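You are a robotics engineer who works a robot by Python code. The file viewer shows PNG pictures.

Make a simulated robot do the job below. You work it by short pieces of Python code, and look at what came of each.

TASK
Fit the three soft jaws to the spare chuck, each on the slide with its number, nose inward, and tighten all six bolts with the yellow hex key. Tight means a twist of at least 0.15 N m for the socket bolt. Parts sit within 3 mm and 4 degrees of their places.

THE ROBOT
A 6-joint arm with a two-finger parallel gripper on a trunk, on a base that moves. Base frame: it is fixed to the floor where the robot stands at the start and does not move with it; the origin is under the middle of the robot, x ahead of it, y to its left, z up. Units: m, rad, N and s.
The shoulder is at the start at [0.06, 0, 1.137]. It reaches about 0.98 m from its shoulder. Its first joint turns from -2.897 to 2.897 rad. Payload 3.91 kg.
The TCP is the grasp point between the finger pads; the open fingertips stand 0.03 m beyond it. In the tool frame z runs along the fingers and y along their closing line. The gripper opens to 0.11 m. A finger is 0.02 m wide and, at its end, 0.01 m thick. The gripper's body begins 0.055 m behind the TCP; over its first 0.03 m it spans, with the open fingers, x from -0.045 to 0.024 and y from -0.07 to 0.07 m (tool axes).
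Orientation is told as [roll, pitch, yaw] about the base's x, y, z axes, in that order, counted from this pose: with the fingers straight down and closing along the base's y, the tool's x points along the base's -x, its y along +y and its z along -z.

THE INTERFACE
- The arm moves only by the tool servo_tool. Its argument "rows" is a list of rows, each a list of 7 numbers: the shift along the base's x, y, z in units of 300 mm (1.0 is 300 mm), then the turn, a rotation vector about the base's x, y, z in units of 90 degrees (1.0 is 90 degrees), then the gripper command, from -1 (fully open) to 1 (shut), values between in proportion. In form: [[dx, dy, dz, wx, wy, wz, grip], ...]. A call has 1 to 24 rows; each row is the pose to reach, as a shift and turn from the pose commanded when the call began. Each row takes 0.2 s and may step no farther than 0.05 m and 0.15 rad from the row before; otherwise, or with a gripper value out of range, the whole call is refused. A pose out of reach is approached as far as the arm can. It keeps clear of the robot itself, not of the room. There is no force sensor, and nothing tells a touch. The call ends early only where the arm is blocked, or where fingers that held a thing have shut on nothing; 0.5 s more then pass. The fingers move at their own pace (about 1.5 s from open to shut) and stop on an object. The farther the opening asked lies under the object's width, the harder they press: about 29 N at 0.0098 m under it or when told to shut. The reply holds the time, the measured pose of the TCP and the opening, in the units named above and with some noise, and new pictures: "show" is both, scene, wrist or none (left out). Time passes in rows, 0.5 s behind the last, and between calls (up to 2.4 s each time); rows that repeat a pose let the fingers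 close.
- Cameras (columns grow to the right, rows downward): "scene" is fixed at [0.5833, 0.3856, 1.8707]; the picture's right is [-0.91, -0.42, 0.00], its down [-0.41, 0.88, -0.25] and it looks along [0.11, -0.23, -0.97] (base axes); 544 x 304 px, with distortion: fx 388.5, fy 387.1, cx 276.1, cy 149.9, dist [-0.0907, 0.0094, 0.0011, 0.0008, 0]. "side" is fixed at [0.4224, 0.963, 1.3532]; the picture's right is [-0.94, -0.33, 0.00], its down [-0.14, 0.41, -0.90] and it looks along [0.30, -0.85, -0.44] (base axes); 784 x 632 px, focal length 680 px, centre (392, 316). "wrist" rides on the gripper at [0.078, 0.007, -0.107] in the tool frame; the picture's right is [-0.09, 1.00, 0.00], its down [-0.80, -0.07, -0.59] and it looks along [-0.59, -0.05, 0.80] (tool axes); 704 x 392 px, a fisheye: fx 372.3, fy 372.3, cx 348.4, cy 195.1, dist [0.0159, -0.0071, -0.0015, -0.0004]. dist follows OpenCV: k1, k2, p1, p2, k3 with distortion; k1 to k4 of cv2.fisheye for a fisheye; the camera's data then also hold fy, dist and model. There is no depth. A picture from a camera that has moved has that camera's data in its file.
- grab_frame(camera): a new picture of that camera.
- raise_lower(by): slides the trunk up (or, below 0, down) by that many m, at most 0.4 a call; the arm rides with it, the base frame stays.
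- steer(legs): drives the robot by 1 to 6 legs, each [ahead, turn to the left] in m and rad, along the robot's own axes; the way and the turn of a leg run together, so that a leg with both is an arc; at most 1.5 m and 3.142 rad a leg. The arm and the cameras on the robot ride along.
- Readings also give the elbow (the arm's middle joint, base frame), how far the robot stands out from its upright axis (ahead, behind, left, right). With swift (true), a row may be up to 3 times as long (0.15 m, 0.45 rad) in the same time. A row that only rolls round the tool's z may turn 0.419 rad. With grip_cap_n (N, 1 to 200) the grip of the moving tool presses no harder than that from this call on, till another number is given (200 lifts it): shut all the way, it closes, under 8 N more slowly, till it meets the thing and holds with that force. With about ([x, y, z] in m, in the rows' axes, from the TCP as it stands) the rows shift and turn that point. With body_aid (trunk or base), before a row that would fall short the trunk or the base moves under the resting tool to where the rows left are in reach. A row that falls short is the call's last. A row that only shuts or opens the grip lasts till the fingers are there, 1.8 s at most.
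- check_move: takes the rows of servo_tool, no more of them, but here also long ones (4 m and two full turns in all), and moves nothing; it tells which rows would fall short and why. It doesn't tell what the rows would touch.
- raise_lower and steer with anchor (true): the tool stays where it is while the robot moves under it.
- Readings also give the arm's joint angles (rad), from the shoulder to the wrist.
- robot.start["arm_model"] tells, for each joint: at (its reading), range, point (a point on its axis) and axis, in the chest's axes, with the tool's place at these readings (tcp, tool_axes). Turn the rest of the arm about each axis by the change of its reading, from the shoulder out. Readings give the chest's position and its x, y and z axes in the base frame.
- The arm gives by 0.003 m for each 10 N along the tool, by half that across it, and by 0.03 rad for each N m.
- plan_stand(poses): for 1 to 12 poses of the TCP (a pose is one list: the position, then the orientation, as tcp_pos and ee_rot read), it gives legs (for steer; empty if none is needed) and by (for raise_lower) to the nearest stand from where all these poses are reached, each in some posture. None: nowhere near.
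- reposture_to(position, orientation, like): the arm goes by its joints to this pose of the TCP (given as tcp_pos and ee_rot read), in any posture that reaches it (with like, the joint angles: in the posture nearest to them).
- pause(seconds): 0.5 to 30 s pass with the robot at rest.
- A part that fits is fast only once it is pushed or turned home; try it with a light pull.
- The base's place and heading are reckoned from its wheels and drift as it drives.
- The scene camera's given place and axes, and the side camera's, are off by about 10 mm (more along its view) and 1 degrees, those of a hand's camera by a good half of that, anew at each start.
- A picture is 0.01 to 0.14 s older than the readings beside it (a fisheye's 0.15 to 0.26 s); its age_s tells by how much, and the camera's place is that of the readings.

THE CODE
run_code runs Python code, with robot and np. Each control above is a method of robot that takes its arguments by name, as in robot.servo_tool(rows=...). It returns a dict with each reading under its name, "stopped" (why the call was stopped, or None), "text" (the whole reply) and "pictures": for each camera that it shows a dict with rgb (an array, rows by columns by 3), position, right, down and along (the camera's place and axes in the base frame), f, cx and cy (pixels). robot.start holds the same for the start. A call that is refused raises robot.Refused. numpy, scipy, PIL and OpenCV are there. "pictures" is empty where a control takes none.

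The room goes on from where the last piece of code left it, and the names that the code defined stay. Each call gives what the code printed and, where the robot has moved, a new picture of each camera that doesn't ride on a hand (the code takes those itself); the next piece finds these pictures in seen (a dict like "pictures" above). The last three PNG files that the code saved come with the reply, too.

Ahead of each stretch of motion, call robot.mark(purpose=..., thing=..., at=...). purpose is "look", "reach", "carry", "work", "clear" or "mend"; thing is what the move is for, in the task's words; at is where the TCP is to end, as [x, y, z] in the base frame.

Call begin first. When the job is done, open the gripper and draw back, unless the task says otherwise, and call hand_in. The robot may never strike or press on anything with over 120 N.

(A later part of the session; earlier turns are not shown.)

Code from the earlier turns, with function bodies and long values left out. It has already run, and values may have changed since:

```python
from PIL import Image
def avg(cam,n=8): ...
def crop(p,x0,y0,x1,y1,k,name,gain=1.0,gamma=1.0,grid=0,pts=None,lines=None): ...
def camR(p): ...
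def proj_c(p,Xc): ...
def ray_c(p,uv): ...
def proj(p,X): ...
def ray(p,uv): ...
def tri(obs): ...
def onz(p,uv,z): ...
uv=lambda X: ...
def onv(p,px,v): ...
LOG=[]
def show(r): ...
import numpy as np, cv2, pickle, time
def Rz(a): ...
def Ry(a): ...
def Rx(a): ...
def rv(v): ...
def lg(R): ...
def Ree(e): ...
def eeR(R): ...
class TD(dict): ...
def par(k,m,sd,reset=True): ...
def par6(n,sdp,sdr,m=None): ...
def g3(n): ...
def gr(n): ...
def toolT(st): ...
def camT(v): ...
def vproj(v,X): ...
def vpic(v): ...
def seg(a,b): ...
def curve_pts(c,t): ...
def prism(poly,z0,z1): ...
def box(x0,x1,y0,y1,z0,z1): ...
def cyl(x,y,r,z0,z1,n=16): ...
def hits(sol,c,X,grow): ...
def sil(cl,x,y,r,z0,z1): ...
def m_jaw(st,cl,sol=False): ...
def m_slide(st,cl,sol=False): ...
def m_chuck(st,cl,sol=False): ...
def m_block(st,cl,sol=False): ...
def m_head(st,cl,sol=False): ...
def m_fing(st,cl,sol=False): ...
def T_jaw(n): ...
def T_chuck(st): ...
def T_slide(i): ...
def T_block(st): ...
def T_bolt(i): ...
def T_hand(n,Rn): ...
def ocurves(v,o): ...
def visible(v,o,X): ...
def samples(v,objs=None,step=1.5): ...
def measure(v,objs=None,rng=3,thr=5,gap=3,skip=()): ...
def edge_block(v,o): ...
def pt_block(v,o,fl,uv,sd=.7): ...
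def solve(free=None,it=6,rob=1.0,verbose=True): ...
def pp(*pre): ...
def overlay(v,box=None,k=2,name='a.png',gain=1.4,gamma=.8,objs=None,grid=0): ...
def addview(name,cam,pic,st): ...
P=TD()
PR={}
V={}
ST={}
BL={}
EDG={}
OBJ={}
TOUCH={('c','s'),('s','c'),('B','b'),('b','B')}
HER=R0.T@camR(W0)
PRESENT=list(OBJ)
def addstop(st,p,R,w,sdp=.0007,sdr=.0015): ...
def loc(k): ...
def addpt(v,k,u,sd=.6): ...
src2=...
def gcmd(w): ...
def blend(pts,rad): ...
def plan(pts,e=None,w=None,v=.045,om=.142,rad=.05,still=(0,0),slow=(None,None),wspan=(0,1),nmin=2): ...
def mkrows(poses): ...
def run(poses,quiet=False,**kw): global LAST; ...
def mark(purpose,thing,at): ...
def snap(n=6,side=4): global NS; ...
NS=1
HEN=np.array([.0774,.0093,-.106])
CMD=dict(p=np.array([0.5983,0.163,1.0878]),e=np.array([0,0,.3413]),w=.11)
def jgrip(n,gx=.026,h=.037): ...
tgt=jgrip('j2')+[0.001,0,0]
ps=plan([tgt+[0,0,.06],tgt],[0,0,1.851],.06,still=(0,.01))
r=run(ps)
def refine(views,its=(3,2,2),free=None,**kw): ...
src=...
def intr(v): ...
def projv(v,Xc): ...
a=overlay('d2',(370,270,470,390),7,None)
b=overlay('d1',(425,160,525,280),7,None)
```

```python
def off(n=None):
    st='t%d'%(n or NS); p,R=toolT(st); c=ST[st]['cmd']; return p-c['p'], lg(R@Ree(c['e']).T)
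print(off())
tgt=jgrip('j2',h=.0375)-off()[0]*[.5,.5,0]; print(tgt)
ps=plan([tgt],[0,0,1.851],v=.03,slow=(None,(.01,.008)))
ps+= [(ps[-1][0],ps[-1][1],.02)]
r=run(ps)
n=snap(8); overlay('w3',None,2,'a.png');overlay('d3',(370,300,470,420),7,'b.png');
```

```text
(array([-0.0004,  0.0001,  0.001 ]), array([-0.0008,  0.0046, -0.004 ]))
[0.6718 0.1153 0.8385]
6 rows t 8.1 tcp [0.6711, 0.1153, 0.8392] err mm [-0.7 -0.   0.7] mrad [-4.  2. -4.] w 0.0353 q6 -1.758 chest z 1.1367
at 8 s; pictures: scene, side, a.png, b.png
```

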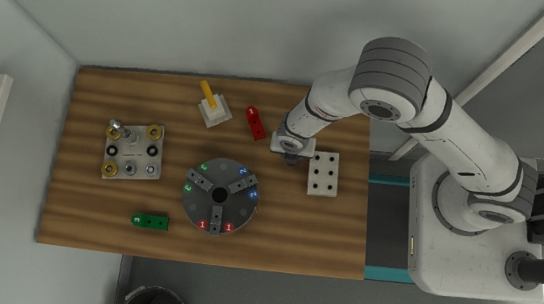

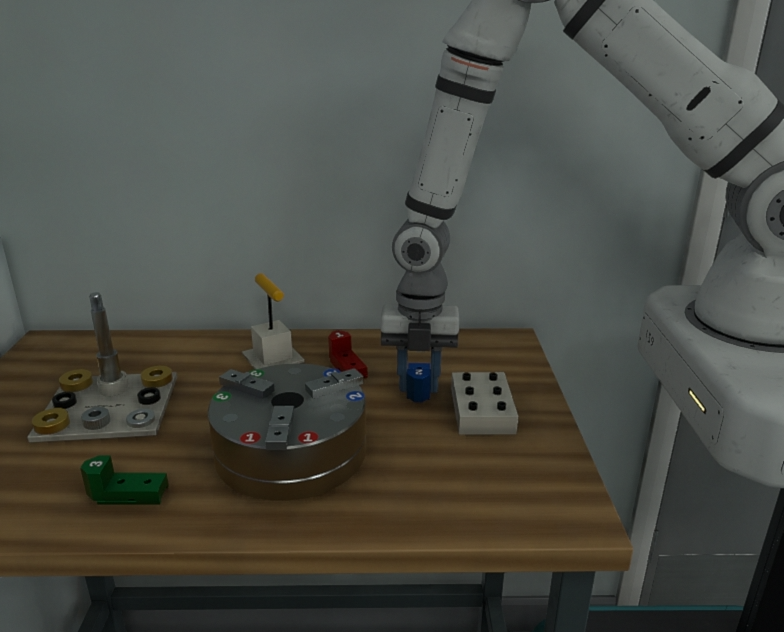

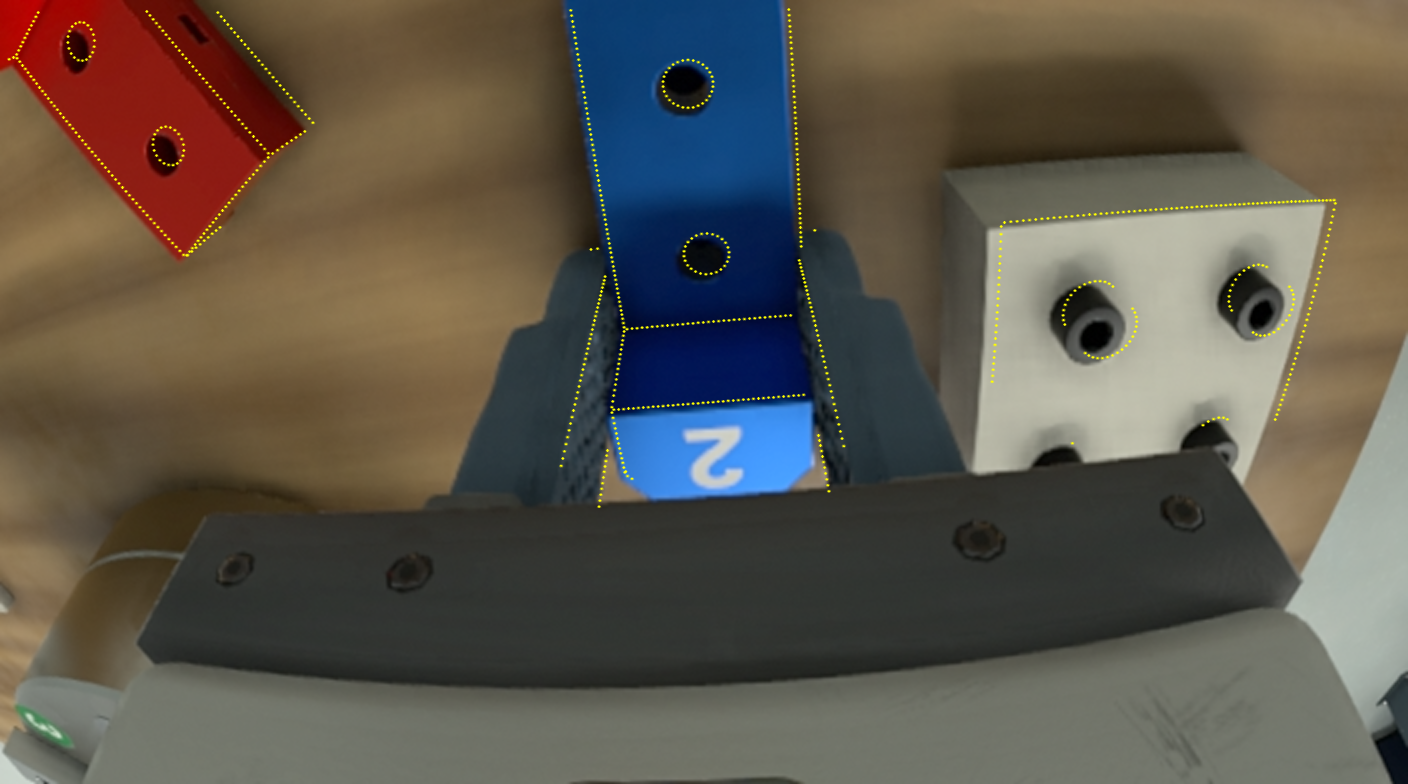

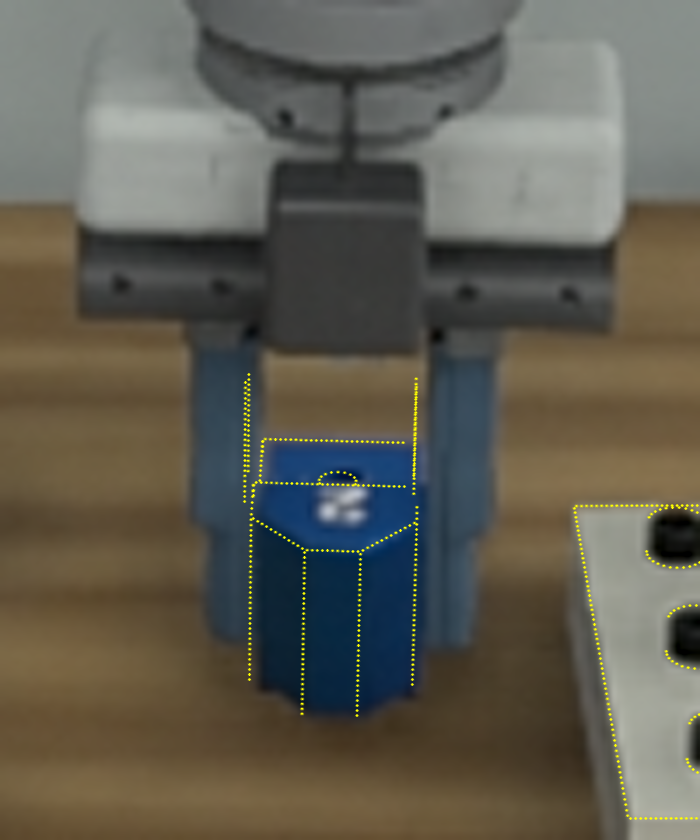

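```python
src=src.replace("""        C[n+'end']=('l',(fx,s*(w+.001),fz),(fx,s*(w+.005),fz))
""","""        C[n+'end']=('l',(fx,s*(w+.001),fz),(fx,s*(w+.005),fz))
        if np.linalg.norm(cl)>.3:
            C[n+'end']=('l',(fx,s*(w+.003),fz),(fx,s*(w+.008),fz)); C[n+'end2']=('l',(-fx,s*(w+.003),fz),(-fx,s*(w+.008),fz)); C[n+'out']=('l',(-.006,s*(w+P['ft']),fz),(.006,s*(w+P['ft']),fz))
            if abs(cl[1]-s*w)<.25*abs(cl[0]) and s*cl[1]<w: del C[n+('near' if cl[0]>0 else 'far')]
""")
exec(src); OBJ['f']=(m_fing,toolT); par('ft',.009,.001)
for k in [k for k in BL if k[2]=='f' and k[1][0]=='d']: del BL[k]; del EDG[k[1:]]
def setsd(n,sp_,sr):
    for a in'xyz': PR[n+'.'+a]=(PR[n+'.'+a][0],sp_); PR[n+'.r'+a]=(PR[n+'.r'+a][0],sr)
for st in('t1','t2','t3'): setsd(st,.002,.005)
setsd('t0',.004,.007)
src2=src2.replace(".0006,.0012)",".002,.005)"); exec(src2)
def inhand(name,old,st,model,sdp=.003,sdr=.03):
    p,R=toolT(st); q,Q=OBJ[old][1](st); par6(name,sdp,sdr,np.r_[(q-p)@R,0,0,0]); OBJ[name]=(model,T_hand(name,R.T@Q))
    for L in(PRESENT,ST[st]['objs']):
        if old in L: L.remove(old)
        if name not in L: L.append(name)
    TOUCH.update({(name,'f'),('f',name)})
inhand('h2a','j2','t3',m_jaw)
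for k,w in dict(j1o=(82,77),j1i=(37.5,24.5),b0=(543.5,161.5),b1=(625.5,151)).items(): addpt('w3',k,w,.5)
BL[('p','w3','a')]=pt_block('w3','h2a',loc('j2o')[1],np.array((341.5,44)));BL[('p','w3','b')]=pt_block('w3','h2a',loc('j2i')[1],np.array((351.5,128)))
solve()
refine(['w3','w2','w1','w0']+[('d%d'%i,['f']) for i in range(4)])
pp('he','side','iwrist','iside','iscene','t0','t1','t2','t3','','c','b','j1','j2','j3','h2a'); print(off(2),off(3))
a=overlay('d2',(370,270,470,390),5,None);b=overlay('d1',(425,160,525,280),5,None);c=overlay('d3',(370,300,470,420),5,None);Image.fromarray(np.hstack([a,b,c])).save('a.png')
overlay('w3',(0,0,704,260),2.2,'b.png');crop(V['w3']['pic'],0,0,180,140,6,'c.png',2.2,.6);
```

```text
rms 0.376 3860 step 1.8e-05
rms 0.375 5203 step 0.000253
he.x -8.66(0.16)  he.y -0.88(0.11)  he.z 5.48(0.50)  he.rx 6.64(2.57)  he.ry 2.91(2.52)  he.rz 11.08(1.80)
side.x 0.58(2.78)  side.y -7.05(4.05)  side.z -1.86(2.74)  side.rx -4.84(2.68)  side.ry 0.51(1.63)  side.rz -0.47(3.28)
iwrist.f -9.38(1.53)  iwrist.cx -0.01(1.18)  iwrist.cy -0.14(0.93)
iside.f 1.61(4.57)  iside.cx -1.55(1.53)  iside.cy 0.17(1.79)
iscene.f 4.39(6.69)  iscene.cx -0.17(1.64)  iscene.cy 1.31(1.82)
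t0.x 2.79(1.30)  t0.y 6.48(1.49)  t0.z -4.34(1.46)  t0.rx -7.28(3.33)  t0.ry 0.23(2.08)  t0.rz -5.64(2.73)  t0.w 109.99(0.13)
t1.x 1.86(1.11)  t1.y 0.35(1.15)  t1.z -1.37(1.14)  t1.rx 0.79(1.62)  t1.ry 8.30(1.56)  t1.rz 3.63(2.53)  t1.w 109.94(0.13)
t2.x -0.83(1.10)  t2.y -0.03(1.12)  t2.z 1.59(1.11)  t2.rx 1.44(2.45)  t2.ry 0.29(1.20)  t2.rz 0.24(2.51)  t2.w 60.43(0.08)
t3.x -1.84(1.11)  t3.y -1.29(1.12)  t3.z 0.97(1.13)  t3.rx 0.30(2.07)  t3.ry 0.47(1.02)  t3.rz 0.31(2.51)  t3.w 35.50(0.07)
jt 33.57(0.11)  jb 30.04(0.11)  jc 44.45(0.18)  jn 57.10(0.17)  jw 17.18(0.05)  jwf 17.03(0.17)  jw2 5.74(0.16)  jh1 19.73(0.28)  jh2 45.21(0.31)  hs 31.53(0.10)  jhr 4.30(0.03)  sw 11.95(0.07)  sa 41.86(0.24)  sb 31.75(0.21)  shr 3.51(0.09)  kw 3.00(1.00)  kh 3.00(1.00)  cbr 20.45(0.14)  cdx 79.24(0.24)  cdy 33.55(0.12)  cdr 11.22(0.08)  cgx 74.96(0.29)  cgr 8.66(0.16)  ba 39.56(0.11)  bb 59.36(0.15)  bs 39.63(0.13)  br 6.16(0.04)  bh 7.72(0.10)  fx 9.58(0.03)  fz 29.95(0.39)  tz 801.77(1.29)  rm 70.96(0.22)  sz 11.08(0.13)  nx 38.00(4.00)  ft 9.00(1.00)
c.x 786.07(1.24)  c.y 307.66(1.26)  c.z 881.75(1.22)  c.a 1918.65(2.79)
b.x 569.96(1.11)  b.y 127.85(1.12)  b.z 831.13(1.23)  b.a 344.63(2.76)
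j1.x 794.91(1.17)  j1.y 85.32(1.19)  j1.a -788.21(3.12)
j2.x 678.84(1.11)  j2.y 90.83(1.12)  j2.a 1849.96(2.84)
j3.x 923.63(1.57)  j3.y 445.42(1.58)  j3.a 333.08(4.95)
h2a.x 26.52(0.19)  h2a.y -0.02(0.10)  h2a.z 38.39(0.59)  h2a.rx 4.24(4.46)  h2a.ry 23.04(4.45)  h2a.rz 6.48(1.74)
(array([-0.0005,  0.0004,  0.0011]), array([-0.0001,  0.0031, -0.0033])) (array([-0.0013,  0.0002,  0.0021]), array([-0.0011,  0.0022, -0.0038]))
at 8 s; pictures: a.png, b.png, c.png
```

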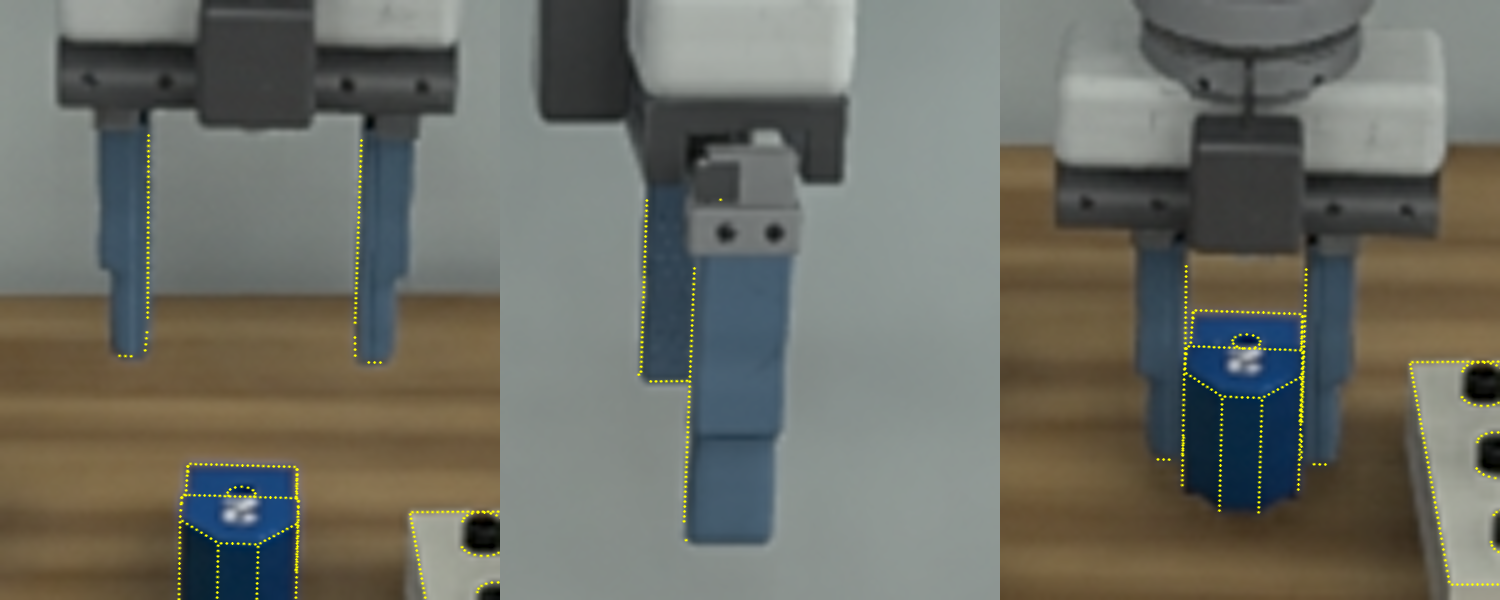

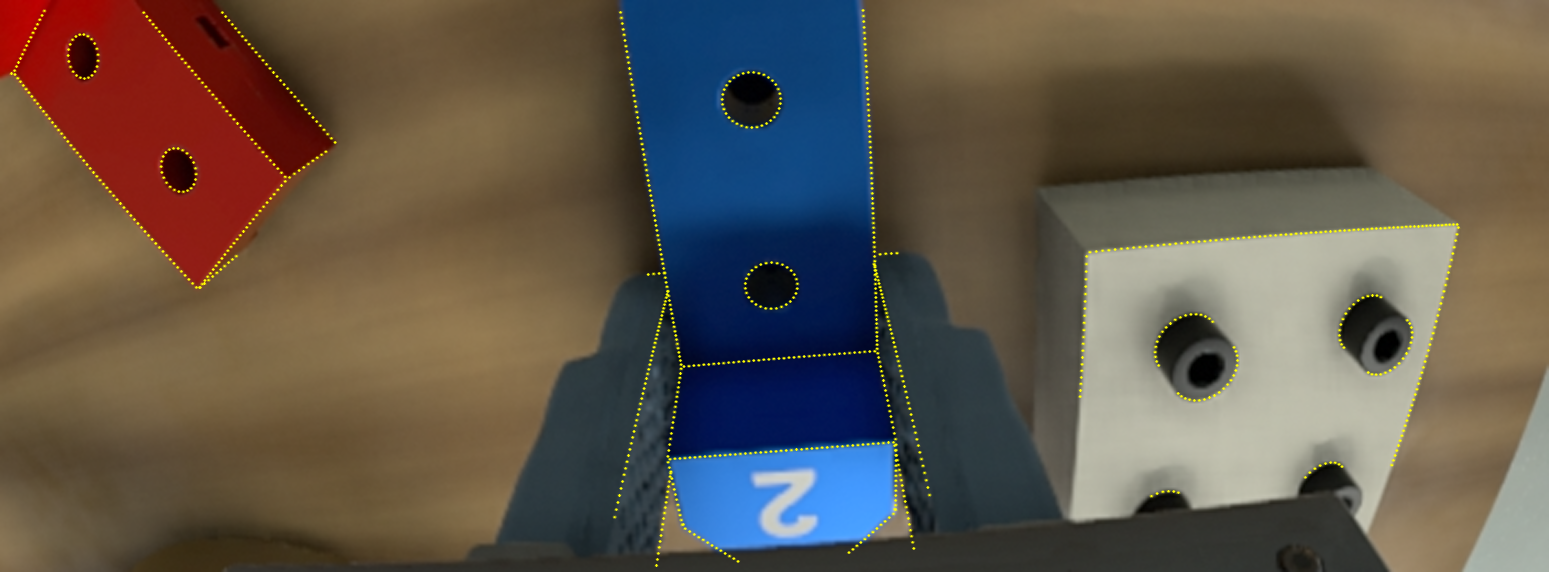

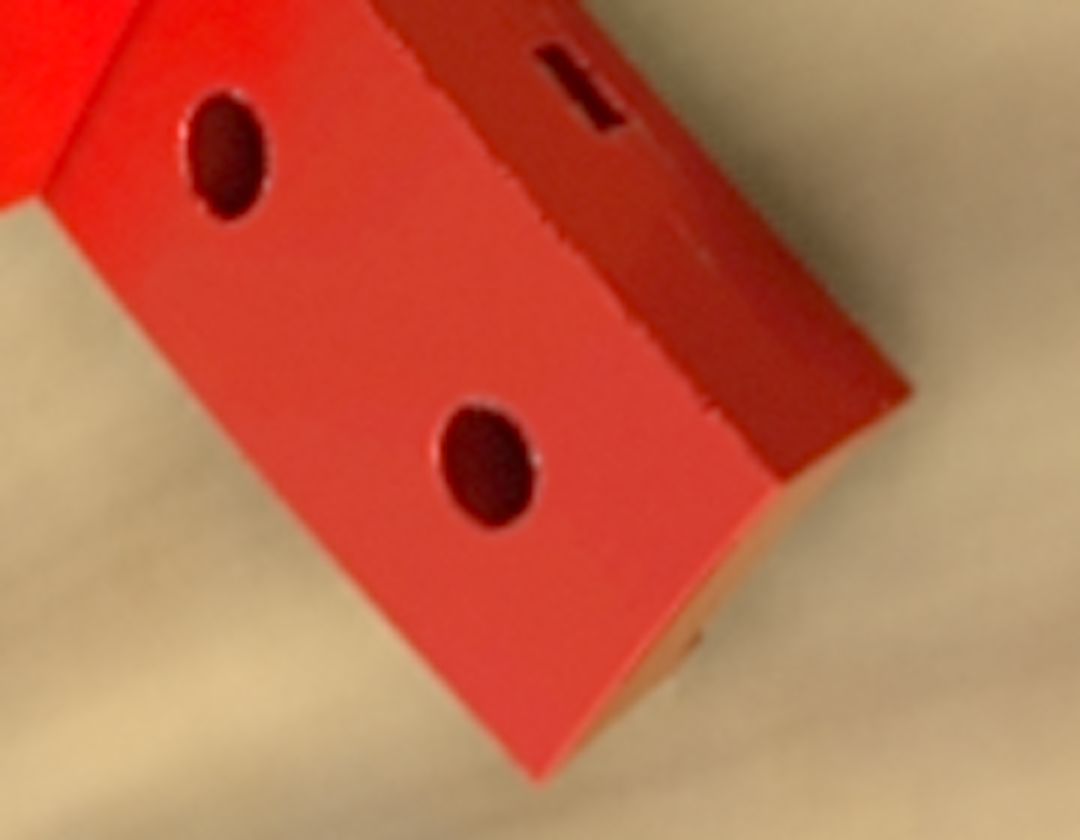

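```python
src=src.replace("""Sm=samples(v); img=V[v]['pic']['rgbf']""","""Sm=samples(v); img=(V[v]['pic']['rgbf']/255)**GAM""")
src=src.replace("""        g=np.linalg.norm(gaussian_filter1d(pr,2.4,axis=1,order=1),axis=2)*4
""","""        pr=pr@CM.T; g=np.linalg.norm(gaussian_filter1d(pr,2.4,axis=1,order=1),axis=2)*4
        g=g*(255/GAM*np.maximum(pr[...,0].mean(1)/1.73,.003)**(1/GAM-1))[:,None]
""")
exec(src)
CM=np.array([[.299*1.73,.587*1.73,.114*1.73],[.35,-.29,-.06],[-.12,-.23,.35]])
setsd('h2a',.003,.004)
for st in('t2','t3'):
    ST[st]['p']=.6*ST[st]['cmd']['p']+.4*np.array(ST[st]['read']['tcp_pos']); setsd(st,.001,.003)
setsd('t1',.001,.003)
src2=src2.replace("(Wp['position']-Rt@HEN+np.array(LAST['tcp_pos']))/2","sp_").replace(".002,.005)",".001,.003)").replace("Rt=camR(Wp)@HER.T","Rt=camR(Wp)@HER.T; rd=np.array(LAST['tcp_pos']); sp_=rd+np.clip(.6*(CMD['p']-rd),-.0007,.0007)"); exec(src2)
ALL=['w0','w1','w2','w3','d1','s0',('d0',['f']),('d2',['f']),('d3',['f','h2a'])]
for GAM in(1.0,1.6,2.2,2.8):
    refine(ALL,(2,2)); print(GAM); pp('he','iwrist','iside','','h2a'); print(off(2),off(3))
```

```text
rms 0.395 5059 step 3.2e-05
1.0
he.x -8.70(0.16)  he.y -0.83(0.11)  he.z 5.17(0.50)  he.rx 6.08(2.58)  he.ry 3.50(2.53)  he.rz 10.82(1.81)
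iwrist.f -8.46(1.55)  iwrist.cx 0.34(1.19)  iwrist.cy 0.13(0.95)
iside.f -0.17(4.63)  iside.cx -1.06(1.54)  iside.cy -0.43(1.79)
jt 33.48(0.11)  jb 30.27(0.11)  jc 44.31(0.19)  jn 57.15(0.17)  jw 17.16(0.05)  jwf 17.10(0.18)  jw2 5.76(0.17)  jh1 19.79(0.29)  jh2 45.34(0.31)  hs 31.62(0.11)  jhr 4.30(0.03)  sw 11.98(0.07)  sa 41.91(0.23)  sb 31.78(0.21)  shr 3.51(0.09)  kw 3.00(1.00)  kh 3.00(1.00)  cbr 20.44(0.14)  cdx 79.44(0.25)  cdy 33.60(0.13)  cdr 11.06(0.09)  cgx 75.03(0.29)  cgr 8.67(0.16)  ba 39.62(0.11)  bb 59.46(0.14)  bs 39.69(0.13)  br 6.17(0.04)  bh 7.73(0.10)  fx 9.59(0.03)  fz 29.93(0.39)  tz 800.62(0.88)  rm 71.06(0.22)  sz 11.11(0.14)  nx 38.00(4.00)  ft 9.00(1.00)
h2a.x 25.98(0.14)  h2a.y 0.07(0.08)  h2a.z 38.96(0.57)  h2a.rx -6.21(2.91)  h2a.ry 3.70(2.79)  h2a.rz 3.57(1.54)
(array([-0.0007,  0.0001,  0.0004]), array([-0.0022,  0.0033, -0.003 ])) (array([-0.0013, -0.0006,  0.0013]), array([-0.0011,  0.0026, -0.0053]))
rms 0.367 5108 step 2.2e-05
1.6
he.x -8.63(0.16)  he.y -0.95(0.11)  he.z 5.04(0.49)  he.rx 5.56(2.58)  he.ry 3.80(2.52)  he.rz 10.11(1.82)
iwrist.f -8.45(1.50)  iwrist.cx 0.32(1.19)  iwrist.cy -0.07(0.96)
iside.f 1.49(4.66)  iside.cx -1.38(1.54)  iside.cy -0.05(1.79)
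jt 33.55(0.11)  jb 30.34(0.11)  jc 44.21(0.19)  jn 57.18(0.18)  jw 17.25(0.04)  jwf 17.27(0.18)  jw2 5.92(0.18)  jh1 19.96(0.29)  jh2 45.66(0.32)  hs 31.62(0.10)  jhr 4.45(0.03)  sw 11.92(0.07)  sa 41.74(0.23)  sb 31.64(0.21)  shr 3.77(0.08)  kw 3.00(1.00)  kh 3.00(1.00)  cbr 20.71(0.15)  cdx 79.48(0.26)  cdy 33.64(0.13)  cdr 11.30(0.09)  cgx 75.07(0.29)  cgr 8.63(0.17)  ba 39.54(0.11)  bb 59.32(0.14)  bs 39.65(0.13)  br 6.34(0.03)  bh 7.71(0.10)  fx 9.64(0.03)  fz 29.93(0.39)  tz 800.92(0.88)  rm 71.14(0.22)  sz 11.16(0.14)  nx 38.00(4.00)  ft 9.00(1.00)
h2a.x 25.99(0.14)  h2a.y 0.11(0.08)  h2a.z 39.26(0.58)  h2a.rx -6.87(2.91)  h2a.ry 7.72(2.75)  h2a.rz 5.49(1.51)
(array([-0.0007,  0.0001,  0.0005]), array([-0.0022,  0.0021, -0.0035])) (array([-0.0014, -0.0004,  0.0013]), array([-0.002 ,  0.0007, -0.0048]))
rms 0.362 5093 step 1.1e-05
2.2
he.x -8.62(0.16)  he.y -1.00(0.11)  he.z 4.85(0.49)  he.rx 4.95(2.61)  he.ry 3.90(2.56)  he.rz 9.51(1.83)
iwrist.f -8.31(1.49)  iwrist.cx 0.50(1.20)  iwrist.cy 0.05(0.97)
iside.f 0.04(4.68)  iside.cx -1.36(1.54)  iside.cy -0.08(1.79)
jt 33.57(0.11)  jb 30.39(0.11)  jc 43.97(0.19)  jn 57.17(0.18)  jw 17.25(0.04)  jwf 17.43(0.19)  jw2 6.06(0.18)  jh1 20.04(0.30)  jh2 45.89(0.33)  hs 31.63(0.10)  jhr 4.57(0.03)  sw 11.86(0.07)  sa 41.66(0.24)  sb 31.54(0.20)  shr 3.95(0.08)  kw 3.00(1.00)  kh 3.00(1.00)  cbr 20.90(0.15)  cdx 79.68(0.27)  cdy 33.69(0.14)  cdr 11.45(0.11)  cgx 75.07(0.29)  cgr 8.60(0.17)  ba 39.49(0.11)  bb 59.22(0.14)  bs 39.64(0.13)  br 6.46(0.03)  bh 7.71(0.10)  fx 9.70(0.03)  fz 29.93(0.39)  tz 801.07(0.88)  rm 71.16(0.21)  sz 11.19(0.14)  nx 38.00(4.00)  ft 9.00(1.00)
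h2a.x 25.98(0.14)  h2a.y 0.12(0.08)  h2a.z 39.43(0.58)  h2a.rx -6.12(3.10)  h2a.ry 9.70(2.80)  h2a.rz 6.46(1.52)
(array([-0.0006,  0.0001,  0.0006]), array([-0.0023,  0.0017, -0.0038])) (array([-0.0014, -0.0004,  0.0013]), array([-0.0027, -0.    , -0.0046]))
rms 0.377 4912 step 0.00016
2.8
he.x -8.66(0.16)  he.y -0.99(0.11)  he.z 4.69(0.49)  he.rx 4.76(2.65)  he.ry 4.33(2.61)  he.rz 9.53(1.86)
iwrist.f -8.74(1.50)  iwrist.cx 0.58(1.22)  iwrist.cy 0.11(0.99)
iside.f -2.55(4.72)  iside.cx -0.70(1.55)  iside.cy -0.41(1.79)
jt 33.52(0.11)  jb 30.49(0.11)  jc 43.85(0.20)  jn 57.13(0.18)  jw 17.17(0.04)  jwf 17.55(0.20)  jw2 6.07(0.18)  jh1 20.09(0.31)  jh2 45.94(0.34)  hs 31.59(0.11)  jhr 4.65(0.03)  sw 11.81(0.07)  sa 41.51(0.24)  sb 31.42(0.20)  shr 4.09(0.08)  kw 3.00(1.00)  kh 3.00(1.00)  cbr 21.01(0.15)  cdx 80.75(0.29)  cdy 33.80(0.17)  cdr 11.32(0.13)  cgx 74.99(0.29)  cgr 8.56(0.17)  ba 39.43(0.10)  bb 59.11(0.14)  bs 39.62(0.13)  br 6.55(0.03)  bh 7.72(0.10)  fx 9.75(0.03)  fz 29.93(0.39)  tz 801.42(0.87)  rm 71.10(0.21)  sz 11.18(0.15)  nx 38.00(4.00)  ft 9.00(1.00)
h2a.x 26.04(0.15)  h2a.y 0.10(0.08)  h2a.z 39.34(0.58)  h2a.rx -1.97(3.26)  h2a.ry 9.87(2.90)  h2a.rz 4.83(1.58)
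(array([-0.0007,  0.0002,  0.0006]), array([-0.0025,  0.0014, -0.0038])) (array([-0.0014, -0.0004,  0.0014]), array([-0.0028, -0.0005, -0.0045]))
at 8 s; pictures: none, as the robot has not moved
```

```python
GAM=2.0; refine(ALL,(2,2))
def tool_for(name,q,Q):
    """tool pose that puts the held object at (q,Q)"""
    st='t%d'%NS; p,R=toolT(st); a,A=OBJ[name][1](st); Rl=R.T@A; pl=(a-p)@R; Rt=Q@Rl.T; return q-Rt@pl,Rt
def near_yaw(e,y): e=np.array(e); e[2]+=2*np.pi*np.round((y-e[2])/(2*np.pi)); return e
q,Q=OBJ['s2'][1](None); tp,tR=tool_for('h2a',q+[0,0,.010],Q); e=eeR(tR); print(tp,e)
e[:2]=0
ps=plan([np.r_[CMD['p'][:2],.975],np.r_[tp[:2],.975],tp],e,still=(.04,.01),slow=((.005,.01),(.005,.01)),v=.04)
mark('carry','soft jaw 2',tp-[0,0,.014])
r=run(ps); n=snap(8); inhand('h2b','h2a','t%d'%n,m_jaw,.001,.02)
overlay('w%d'%n,(0,0,704,260),2.2,'a.png');overlay('d%d'%n,(270,300,400,420),7,'b.png');
```

```text
rms 0.36 5119 step 2.7e-05
[0.757  0.2726 0.9417] [-0.003  -0.008   0.8746]
10 rows t 10.0 tcp [0.7229, 0.2145, 0.9761] err mm [-34.1 -58.1  34.4] mrad [ -2.   5. 294.] w 0.02 q6 -0.894 chest z 1.1367
STOPPED t: 10.0
tcp_pos: [0.7229, 0.2145, 0.9761]
ee_rot: [0.003, 0.004, 1.169]
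grip_width: 0.02
joint angles: [0.072, 0.578, 0.0, 1.911, -0.005, 0.656, -0.894]
elbow: [0.4744, 0.1489, 1.4504]
joints allow a turn about the tool's z of: [3.84, -2.094]
trunk travel left (down, up): [-0.562, 0.048]
robot x, y, heading: [0.182, 0.0593, 0.34]
stands out: [0.62, 0.26, 0.263, 0.263]
chest position: [0.1813, 0.0592, 1.1367]
chest axes: [[0.9424, 0.3346, 0.0003], [-0.3346, 0.9424, 0.0004], [-0.0002, -0.0005, 1.0]]
stopped in row 7: the held thing left the tool; the commanded pose is now the measured one
Traceback (most recent call last):
  File "code16", line 11, in <module>
    r=run(ps); n=snap(8); inhand('h2b','h2a','t%d'%n,m_jaw,.001,.02)
RuntimeError: stopped
at 10 s; pictures: scene, side
```

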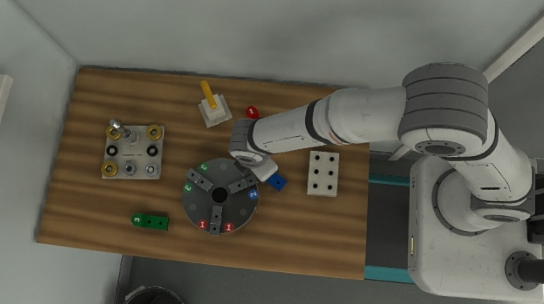

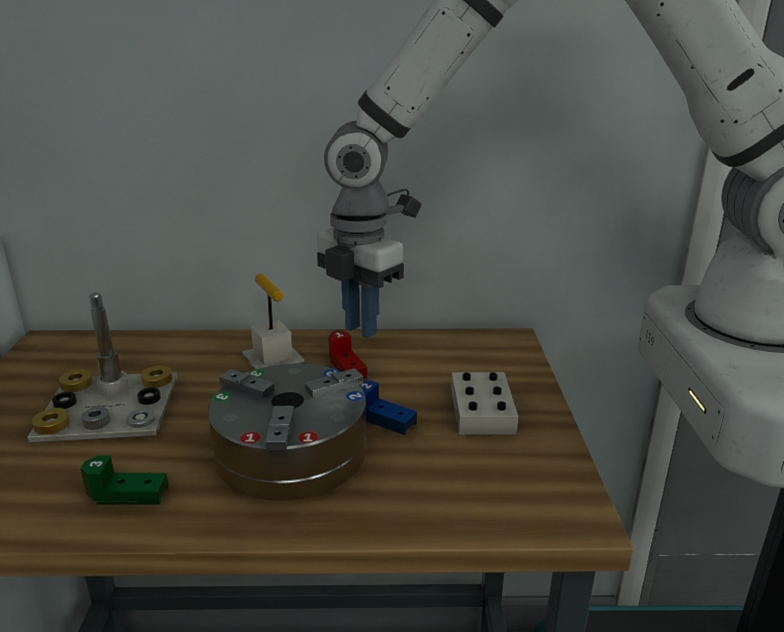

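```python
def resync(w=None):
    CMD.update(p=np.array(LAST['tcp_pos']),e=near_yaw(LAST['ee_rot'],CMD['e'][2]))
    if w is not None: CMD['w']=w
resync(); PRESENT.remove('h2a'); n=snap(8,8)
Sx=avg('scene',6)
overlay('w%d'%n,(0,0,704,260),2.2,'a.png',grid=20);overlay('d%d'%n,(300,320,530,450),6,'b.png',grid=10);crop(Sx,230,140,310,210,10,'c.png',1.5,.8,10);
```

```text
at 10 s; pictures: a.png, b.png, c.png
```

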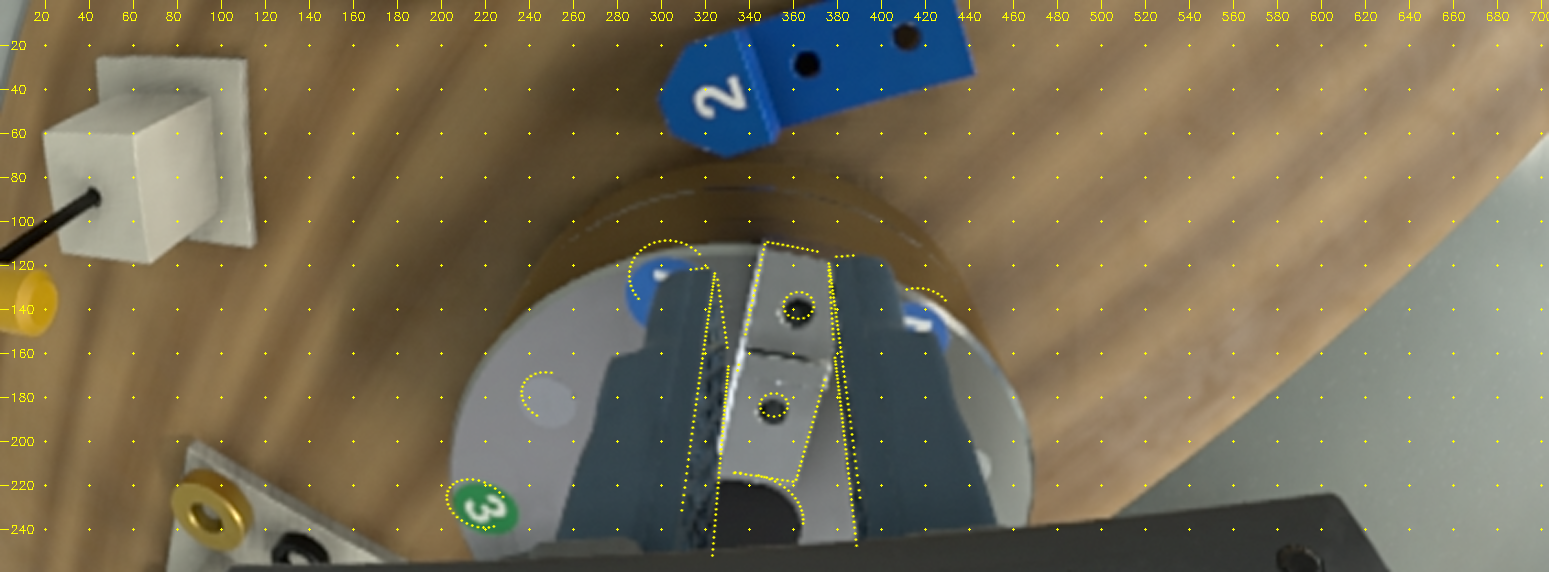

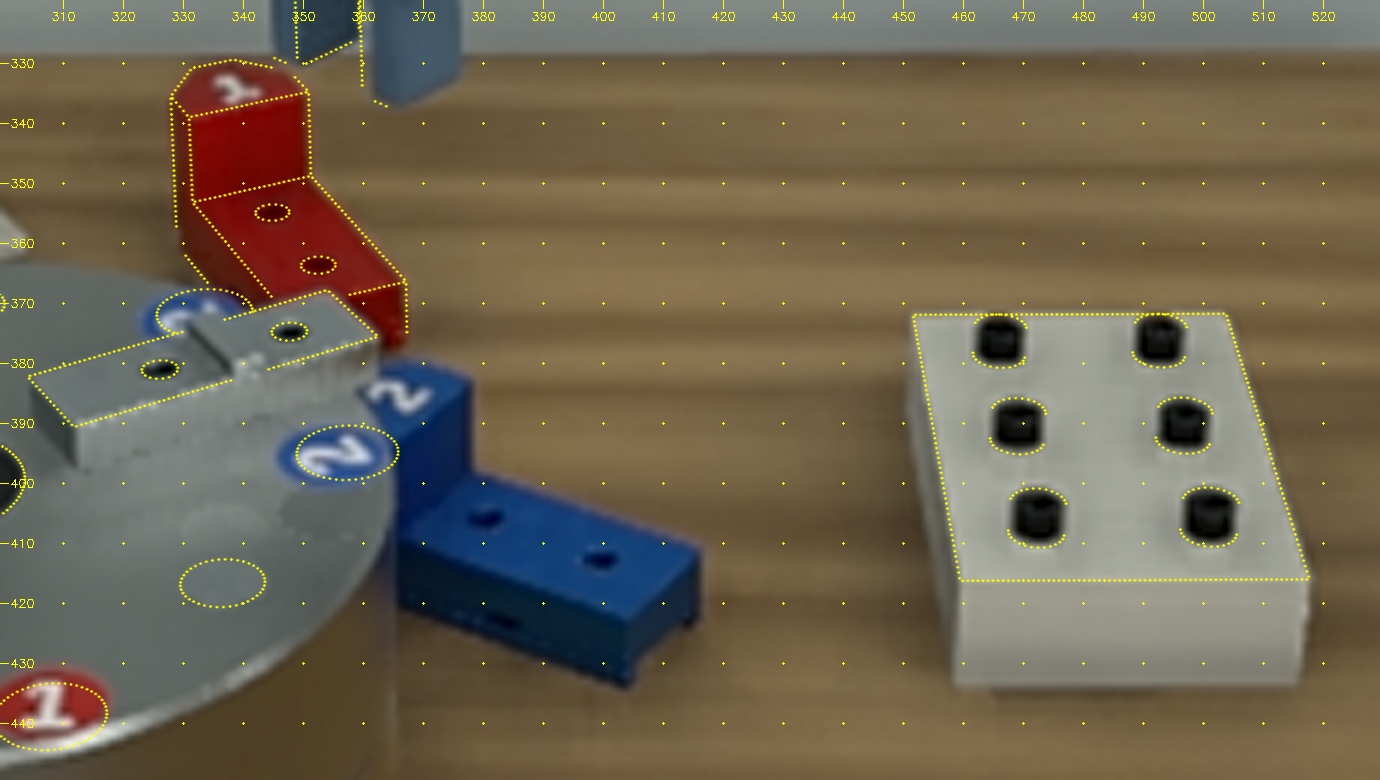

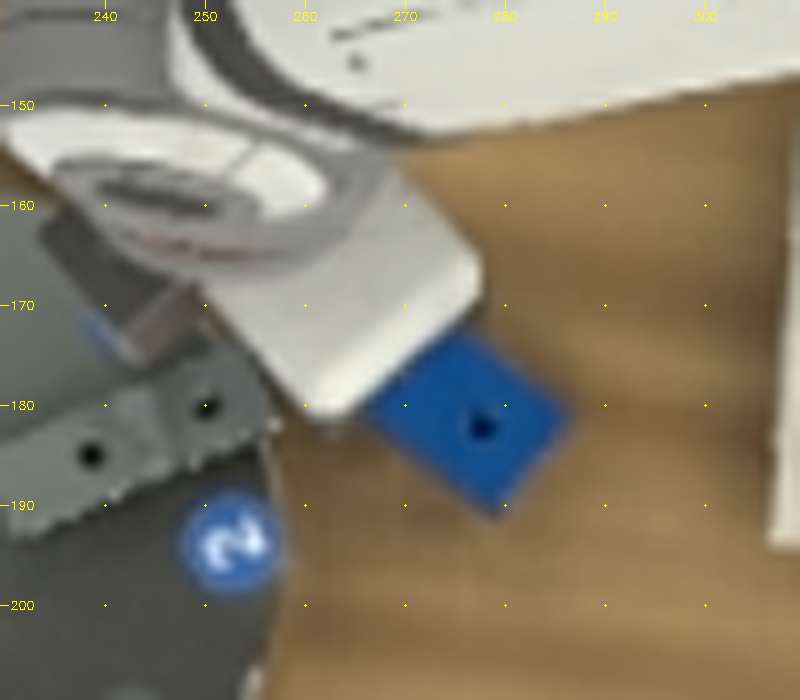

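```python
par('cdx',.0796,.0005);par('cdy',.0337,.0005);par('cdr',.0114,.0005)
src=src.replace("""        pr=pr@CM.T; g=""","""        if s['o']=='c' and s['k'][0]=='d':
            sat=pr.max(-1)-pr.min(-1); gg=gaussian_filter1d(sat,2.4,axis=1,order=1)*4
            inw=np.sign(((vproj(v,ocurves(v,'c')[1]+ocurves(v,'c')[2]@ocurves(v,'c')[0][s['k']][1])-s['u'])*s['n']).sum(1)); gs=np.maximum(gg*inw[:,None],0)
        else: gs=None
        pr=pr@CM.T; g=""").replace("        g=g*(255/GAM","        if gs is not None: g=gs\n        g=g*(255/GAM")
exec(src); GAM=1.9
a=tri([(vpic('w4'),(366,28.5)),(vpic('d4'),(380.5,406))])[0]; b=tri([(vpic('w4'),(411.5,16)),(vpic('d4'),(399.5,412.7))])[0]; print(a,b)
m=(a+b)/2; par('j2n.x',m[0],.01);par('j2n.y',m[1],.01);par('j2n.a',np.arctan2(*(a-b)[[1,0]]),.1); OBJ['j2n']=(m_jaw,T_jaw('j2n')); PRESENT.append('j2n'); ST['t4']['objs'].append('j2n')
addpt('w4','s2o',(362,140),.2);addpt('w4','s2i',(350.7,186),.2)
refine(ALL,(2,)); ALL+=['w4',('d4',['f','j2n'])]
refine(ALL,(3,2,2))
pp('he','iwrist','t4','','c','j2n'); print(off(2),off(3),off(4))
overlay('w4',(180,0,500,260),4,'a.png');overlay('d4',(200,280,430,450),6,'b.png');
p,R=OBJ['j2n'][1](None); print('chuck centre in jaw frame',(g3('c')-p)@R,'slide end',(OBJ['s2'][1](None)[0]+OBJ['s2'][1](None)[1]@[-.032,0,0]-p)@R)
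print(np.linalg.norm(onz(vpic('w4'),[(204,210),(469,215),(300,113)],P['c.z'])-g3('c'),axis=1))
```

```text
[0.7018 0.1983 0.8234] [0.6708 0.2047 0.8228]
rms 0.352 5267 step 8.2e-05
rms 0.38 5975 step 8e-06
he.x -8.81(0.15)  he.y -0.82(0.10)  he.z 4.99(0.48)  he.rx 7.06(2.54)  he.ry 4.70(2.44)  he.rz 11.34(1.78)
iwrist.f -9.56(1.36)  iwrist.cx -0.07(1.16)  iwrist.cy 0.08(0.92)
t4.x -0.79(0.53)  t4.y -0.69(0.56)  t4.z 0.01(0.52)  t4.rx -9.37(2.20)  t4.ry 1.42(1.54)  t4.rz -0.97(1.86)  t4.w 20.14(0.07)
jt 33.63(0.09)  jb 30.36(0.10)  jc 43.98(0.17)  jn 57.11(0.16)  jw 17.28(0.04)  jwf 17.49(0.18)  jw2 6.07(0.17)  jh1 19.76(0.26)  jh2 45.53(0.28)  hs 31.70(0.09)  jhr 4.52(0.02)  sw 12.12(0.06)  sa 41.82(0.19)  sb 31.43(0.12)  shr 3.99(0.06)  kw 3.00(1.00)  kh 3.00(1.00)  cbr 20.94(0.11)  cdx 79.16(0.17)  cdy 33.66(0.09)  cdr 12.01(0.06)  cgx 75.41(0.24)  cgr 8.75(0.15)  ba 39.52(0.10)  bb 59.24(0.13)  bs 39.65(0.12)  br 6.41(0.03)  bh 7.70(0.10)  fx 9.67(0.03)  fz 29.94(0.39)  tz 801.76(0.77)  rm 71.37(0.17)  sz 11.23(0.12)  nx 38.00(4.00)  ft 9.00(1.00)
c.x 787.04(0.61)  c.y 307.38(0.63)  c.z 880.59(0.69)  c.a 1918.47(1.77)
j2n.x 685.99(0.53)  j2n.y 200.41(0.56)  j2n.a -200.36(3.26)
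(array([-0.0004,  0.0003,  0.0007]), array([-0.0018,  0.0012, -0.0033])) (array([-0.001 , -0.0003,  0.0016]), array([-0.0019, -0.0002, -0.0041])) (array([-0.0008, -0.0007,  0.    ]), array([-0.0108,  0.0008, -0.0016]))
chuck centre in jaw frame [0.0777 0.1249 0.0788] slide end [0.0283 0.0342 0.0901]
[0.0981 0.098  0.1002]
at 10 s; pictures: a.png, b.png
```

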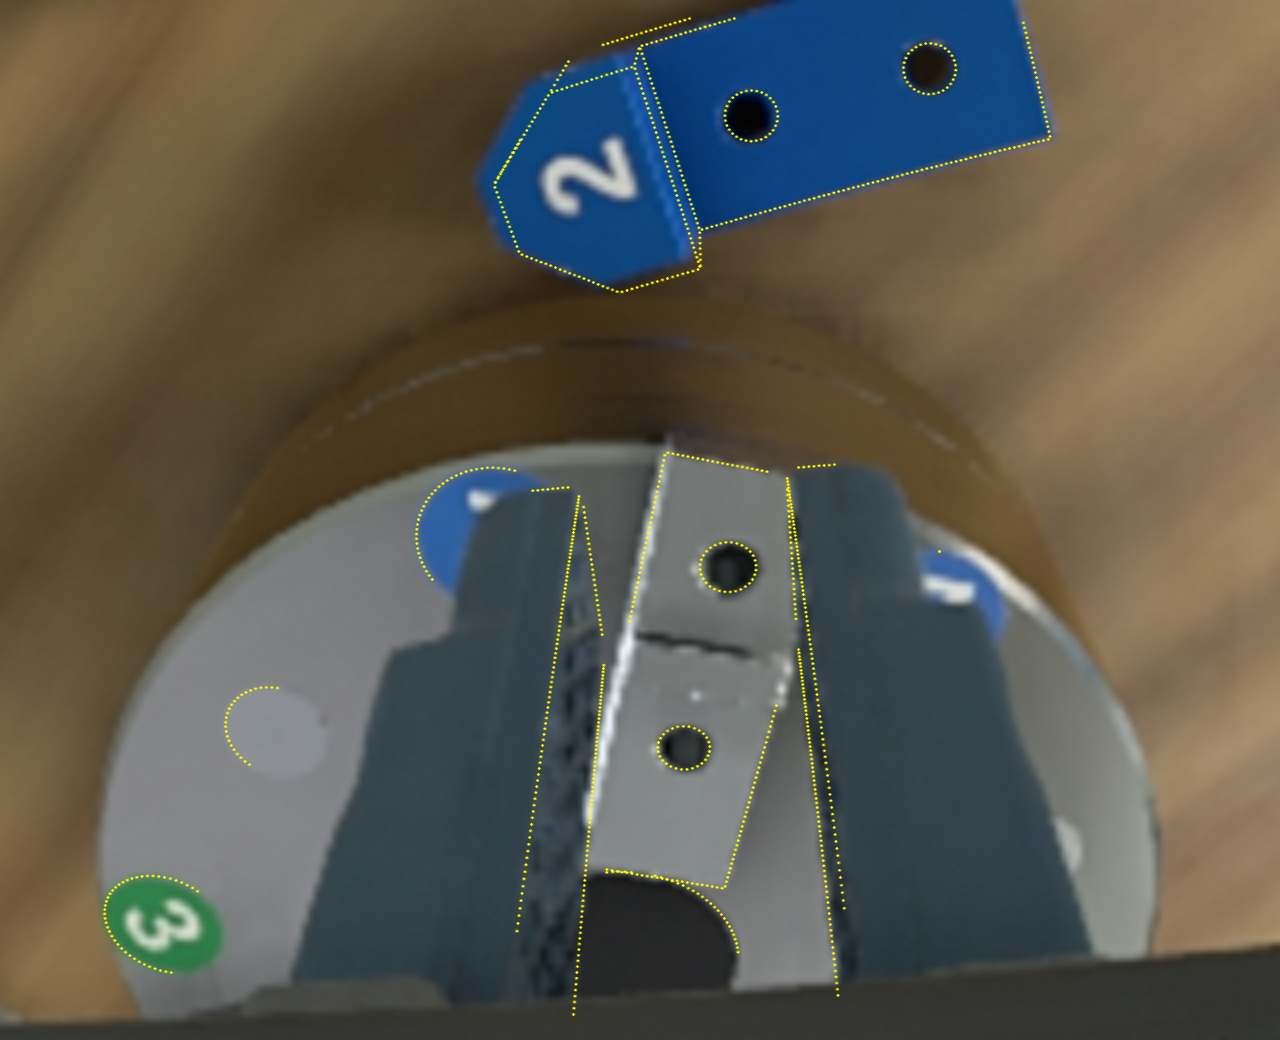

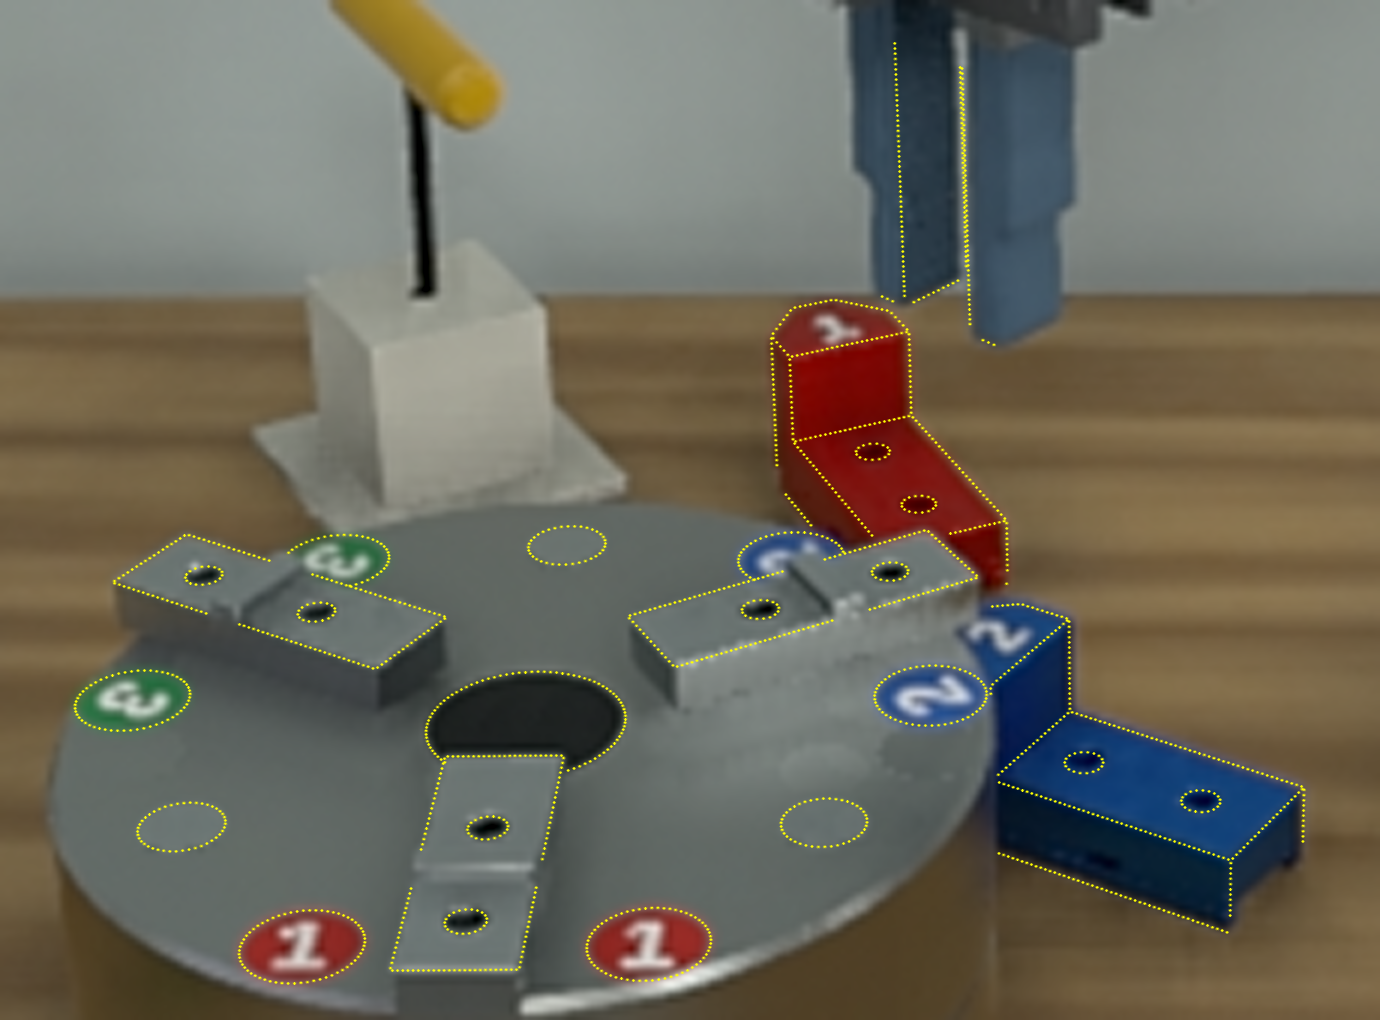

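```python
V['w4']['skip']=['j2n']; BL.pop(('e','w4','j2n'),None); EDG.pop(('w4','j2n'),None)
BL.pop(('e','d4','f'),None); EDG.pop(('d4','f'),None); ALL[-1]=('d4',['j2n'])
addview('s4','scene',avg('scene',6),'t4'); addview('d4','side',avg('side',6),'t4')
refine(['w4',('d4',['j2n'])]); pp('j2n','t4')
p,R=OBJ['j2n'][1](None); print((g3('c')-p)@R)
def lean_grip(n,gx=.020,z0=.0075,lean=.35):
    p,R=OBJ[n][1](None); e=np.array([0,-lean,P[n+'.a']]); ax=Ree(e)[:,2]
    return p+R@[gx,0,z0]-ax*.03,e,ax
g,e,ax=lean_grip('j2n'); print(g,e)
ps=plan([g-ax*.135,g-ax*.055],e,.044,still=(0,.055),v=.03,slow=(None,(.01,.012)),wspan=(0,.3),rad=.03)
print(len(ps),robot.check_move(rows=mkrows(ps))['text'])
mark('mend','soft jaw 2',g)
r=run(ps); n=snap(8); overlay('w%d'%n,(0,0,704,260),2.2,'a.png');
```

```text
rms 0.37 5785 step 3e-06
j2n.x 685.96(0.55)  j2n.y 199.11(0.59)  j2n.a -219.68(6.43)
t4.x -0.87(0.54)  t4.y -0.49(0.56)  t4.z -0.66(0.61)  t4.rx -2.57(2.53)  t4.ry -0.32(2.21)  t4.rz -1.38(1.92)  t4.w 20.12(0.07)
[0.0748 0.1282 0.08  ]
[0.6954 0.197  0.8363] [ 0.     -0.35   -0.2197]
13 every row is in reach
13 rows t 13.2 tcp [0.6763, 0.2021, 0.8874] err mm [-0.7  1.  -0.6] mrad [-2.  3. -0.] w 0.0431 q6 2.423 chest z 1.1367
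at 13 s; pictures: scene, side, a.png
```

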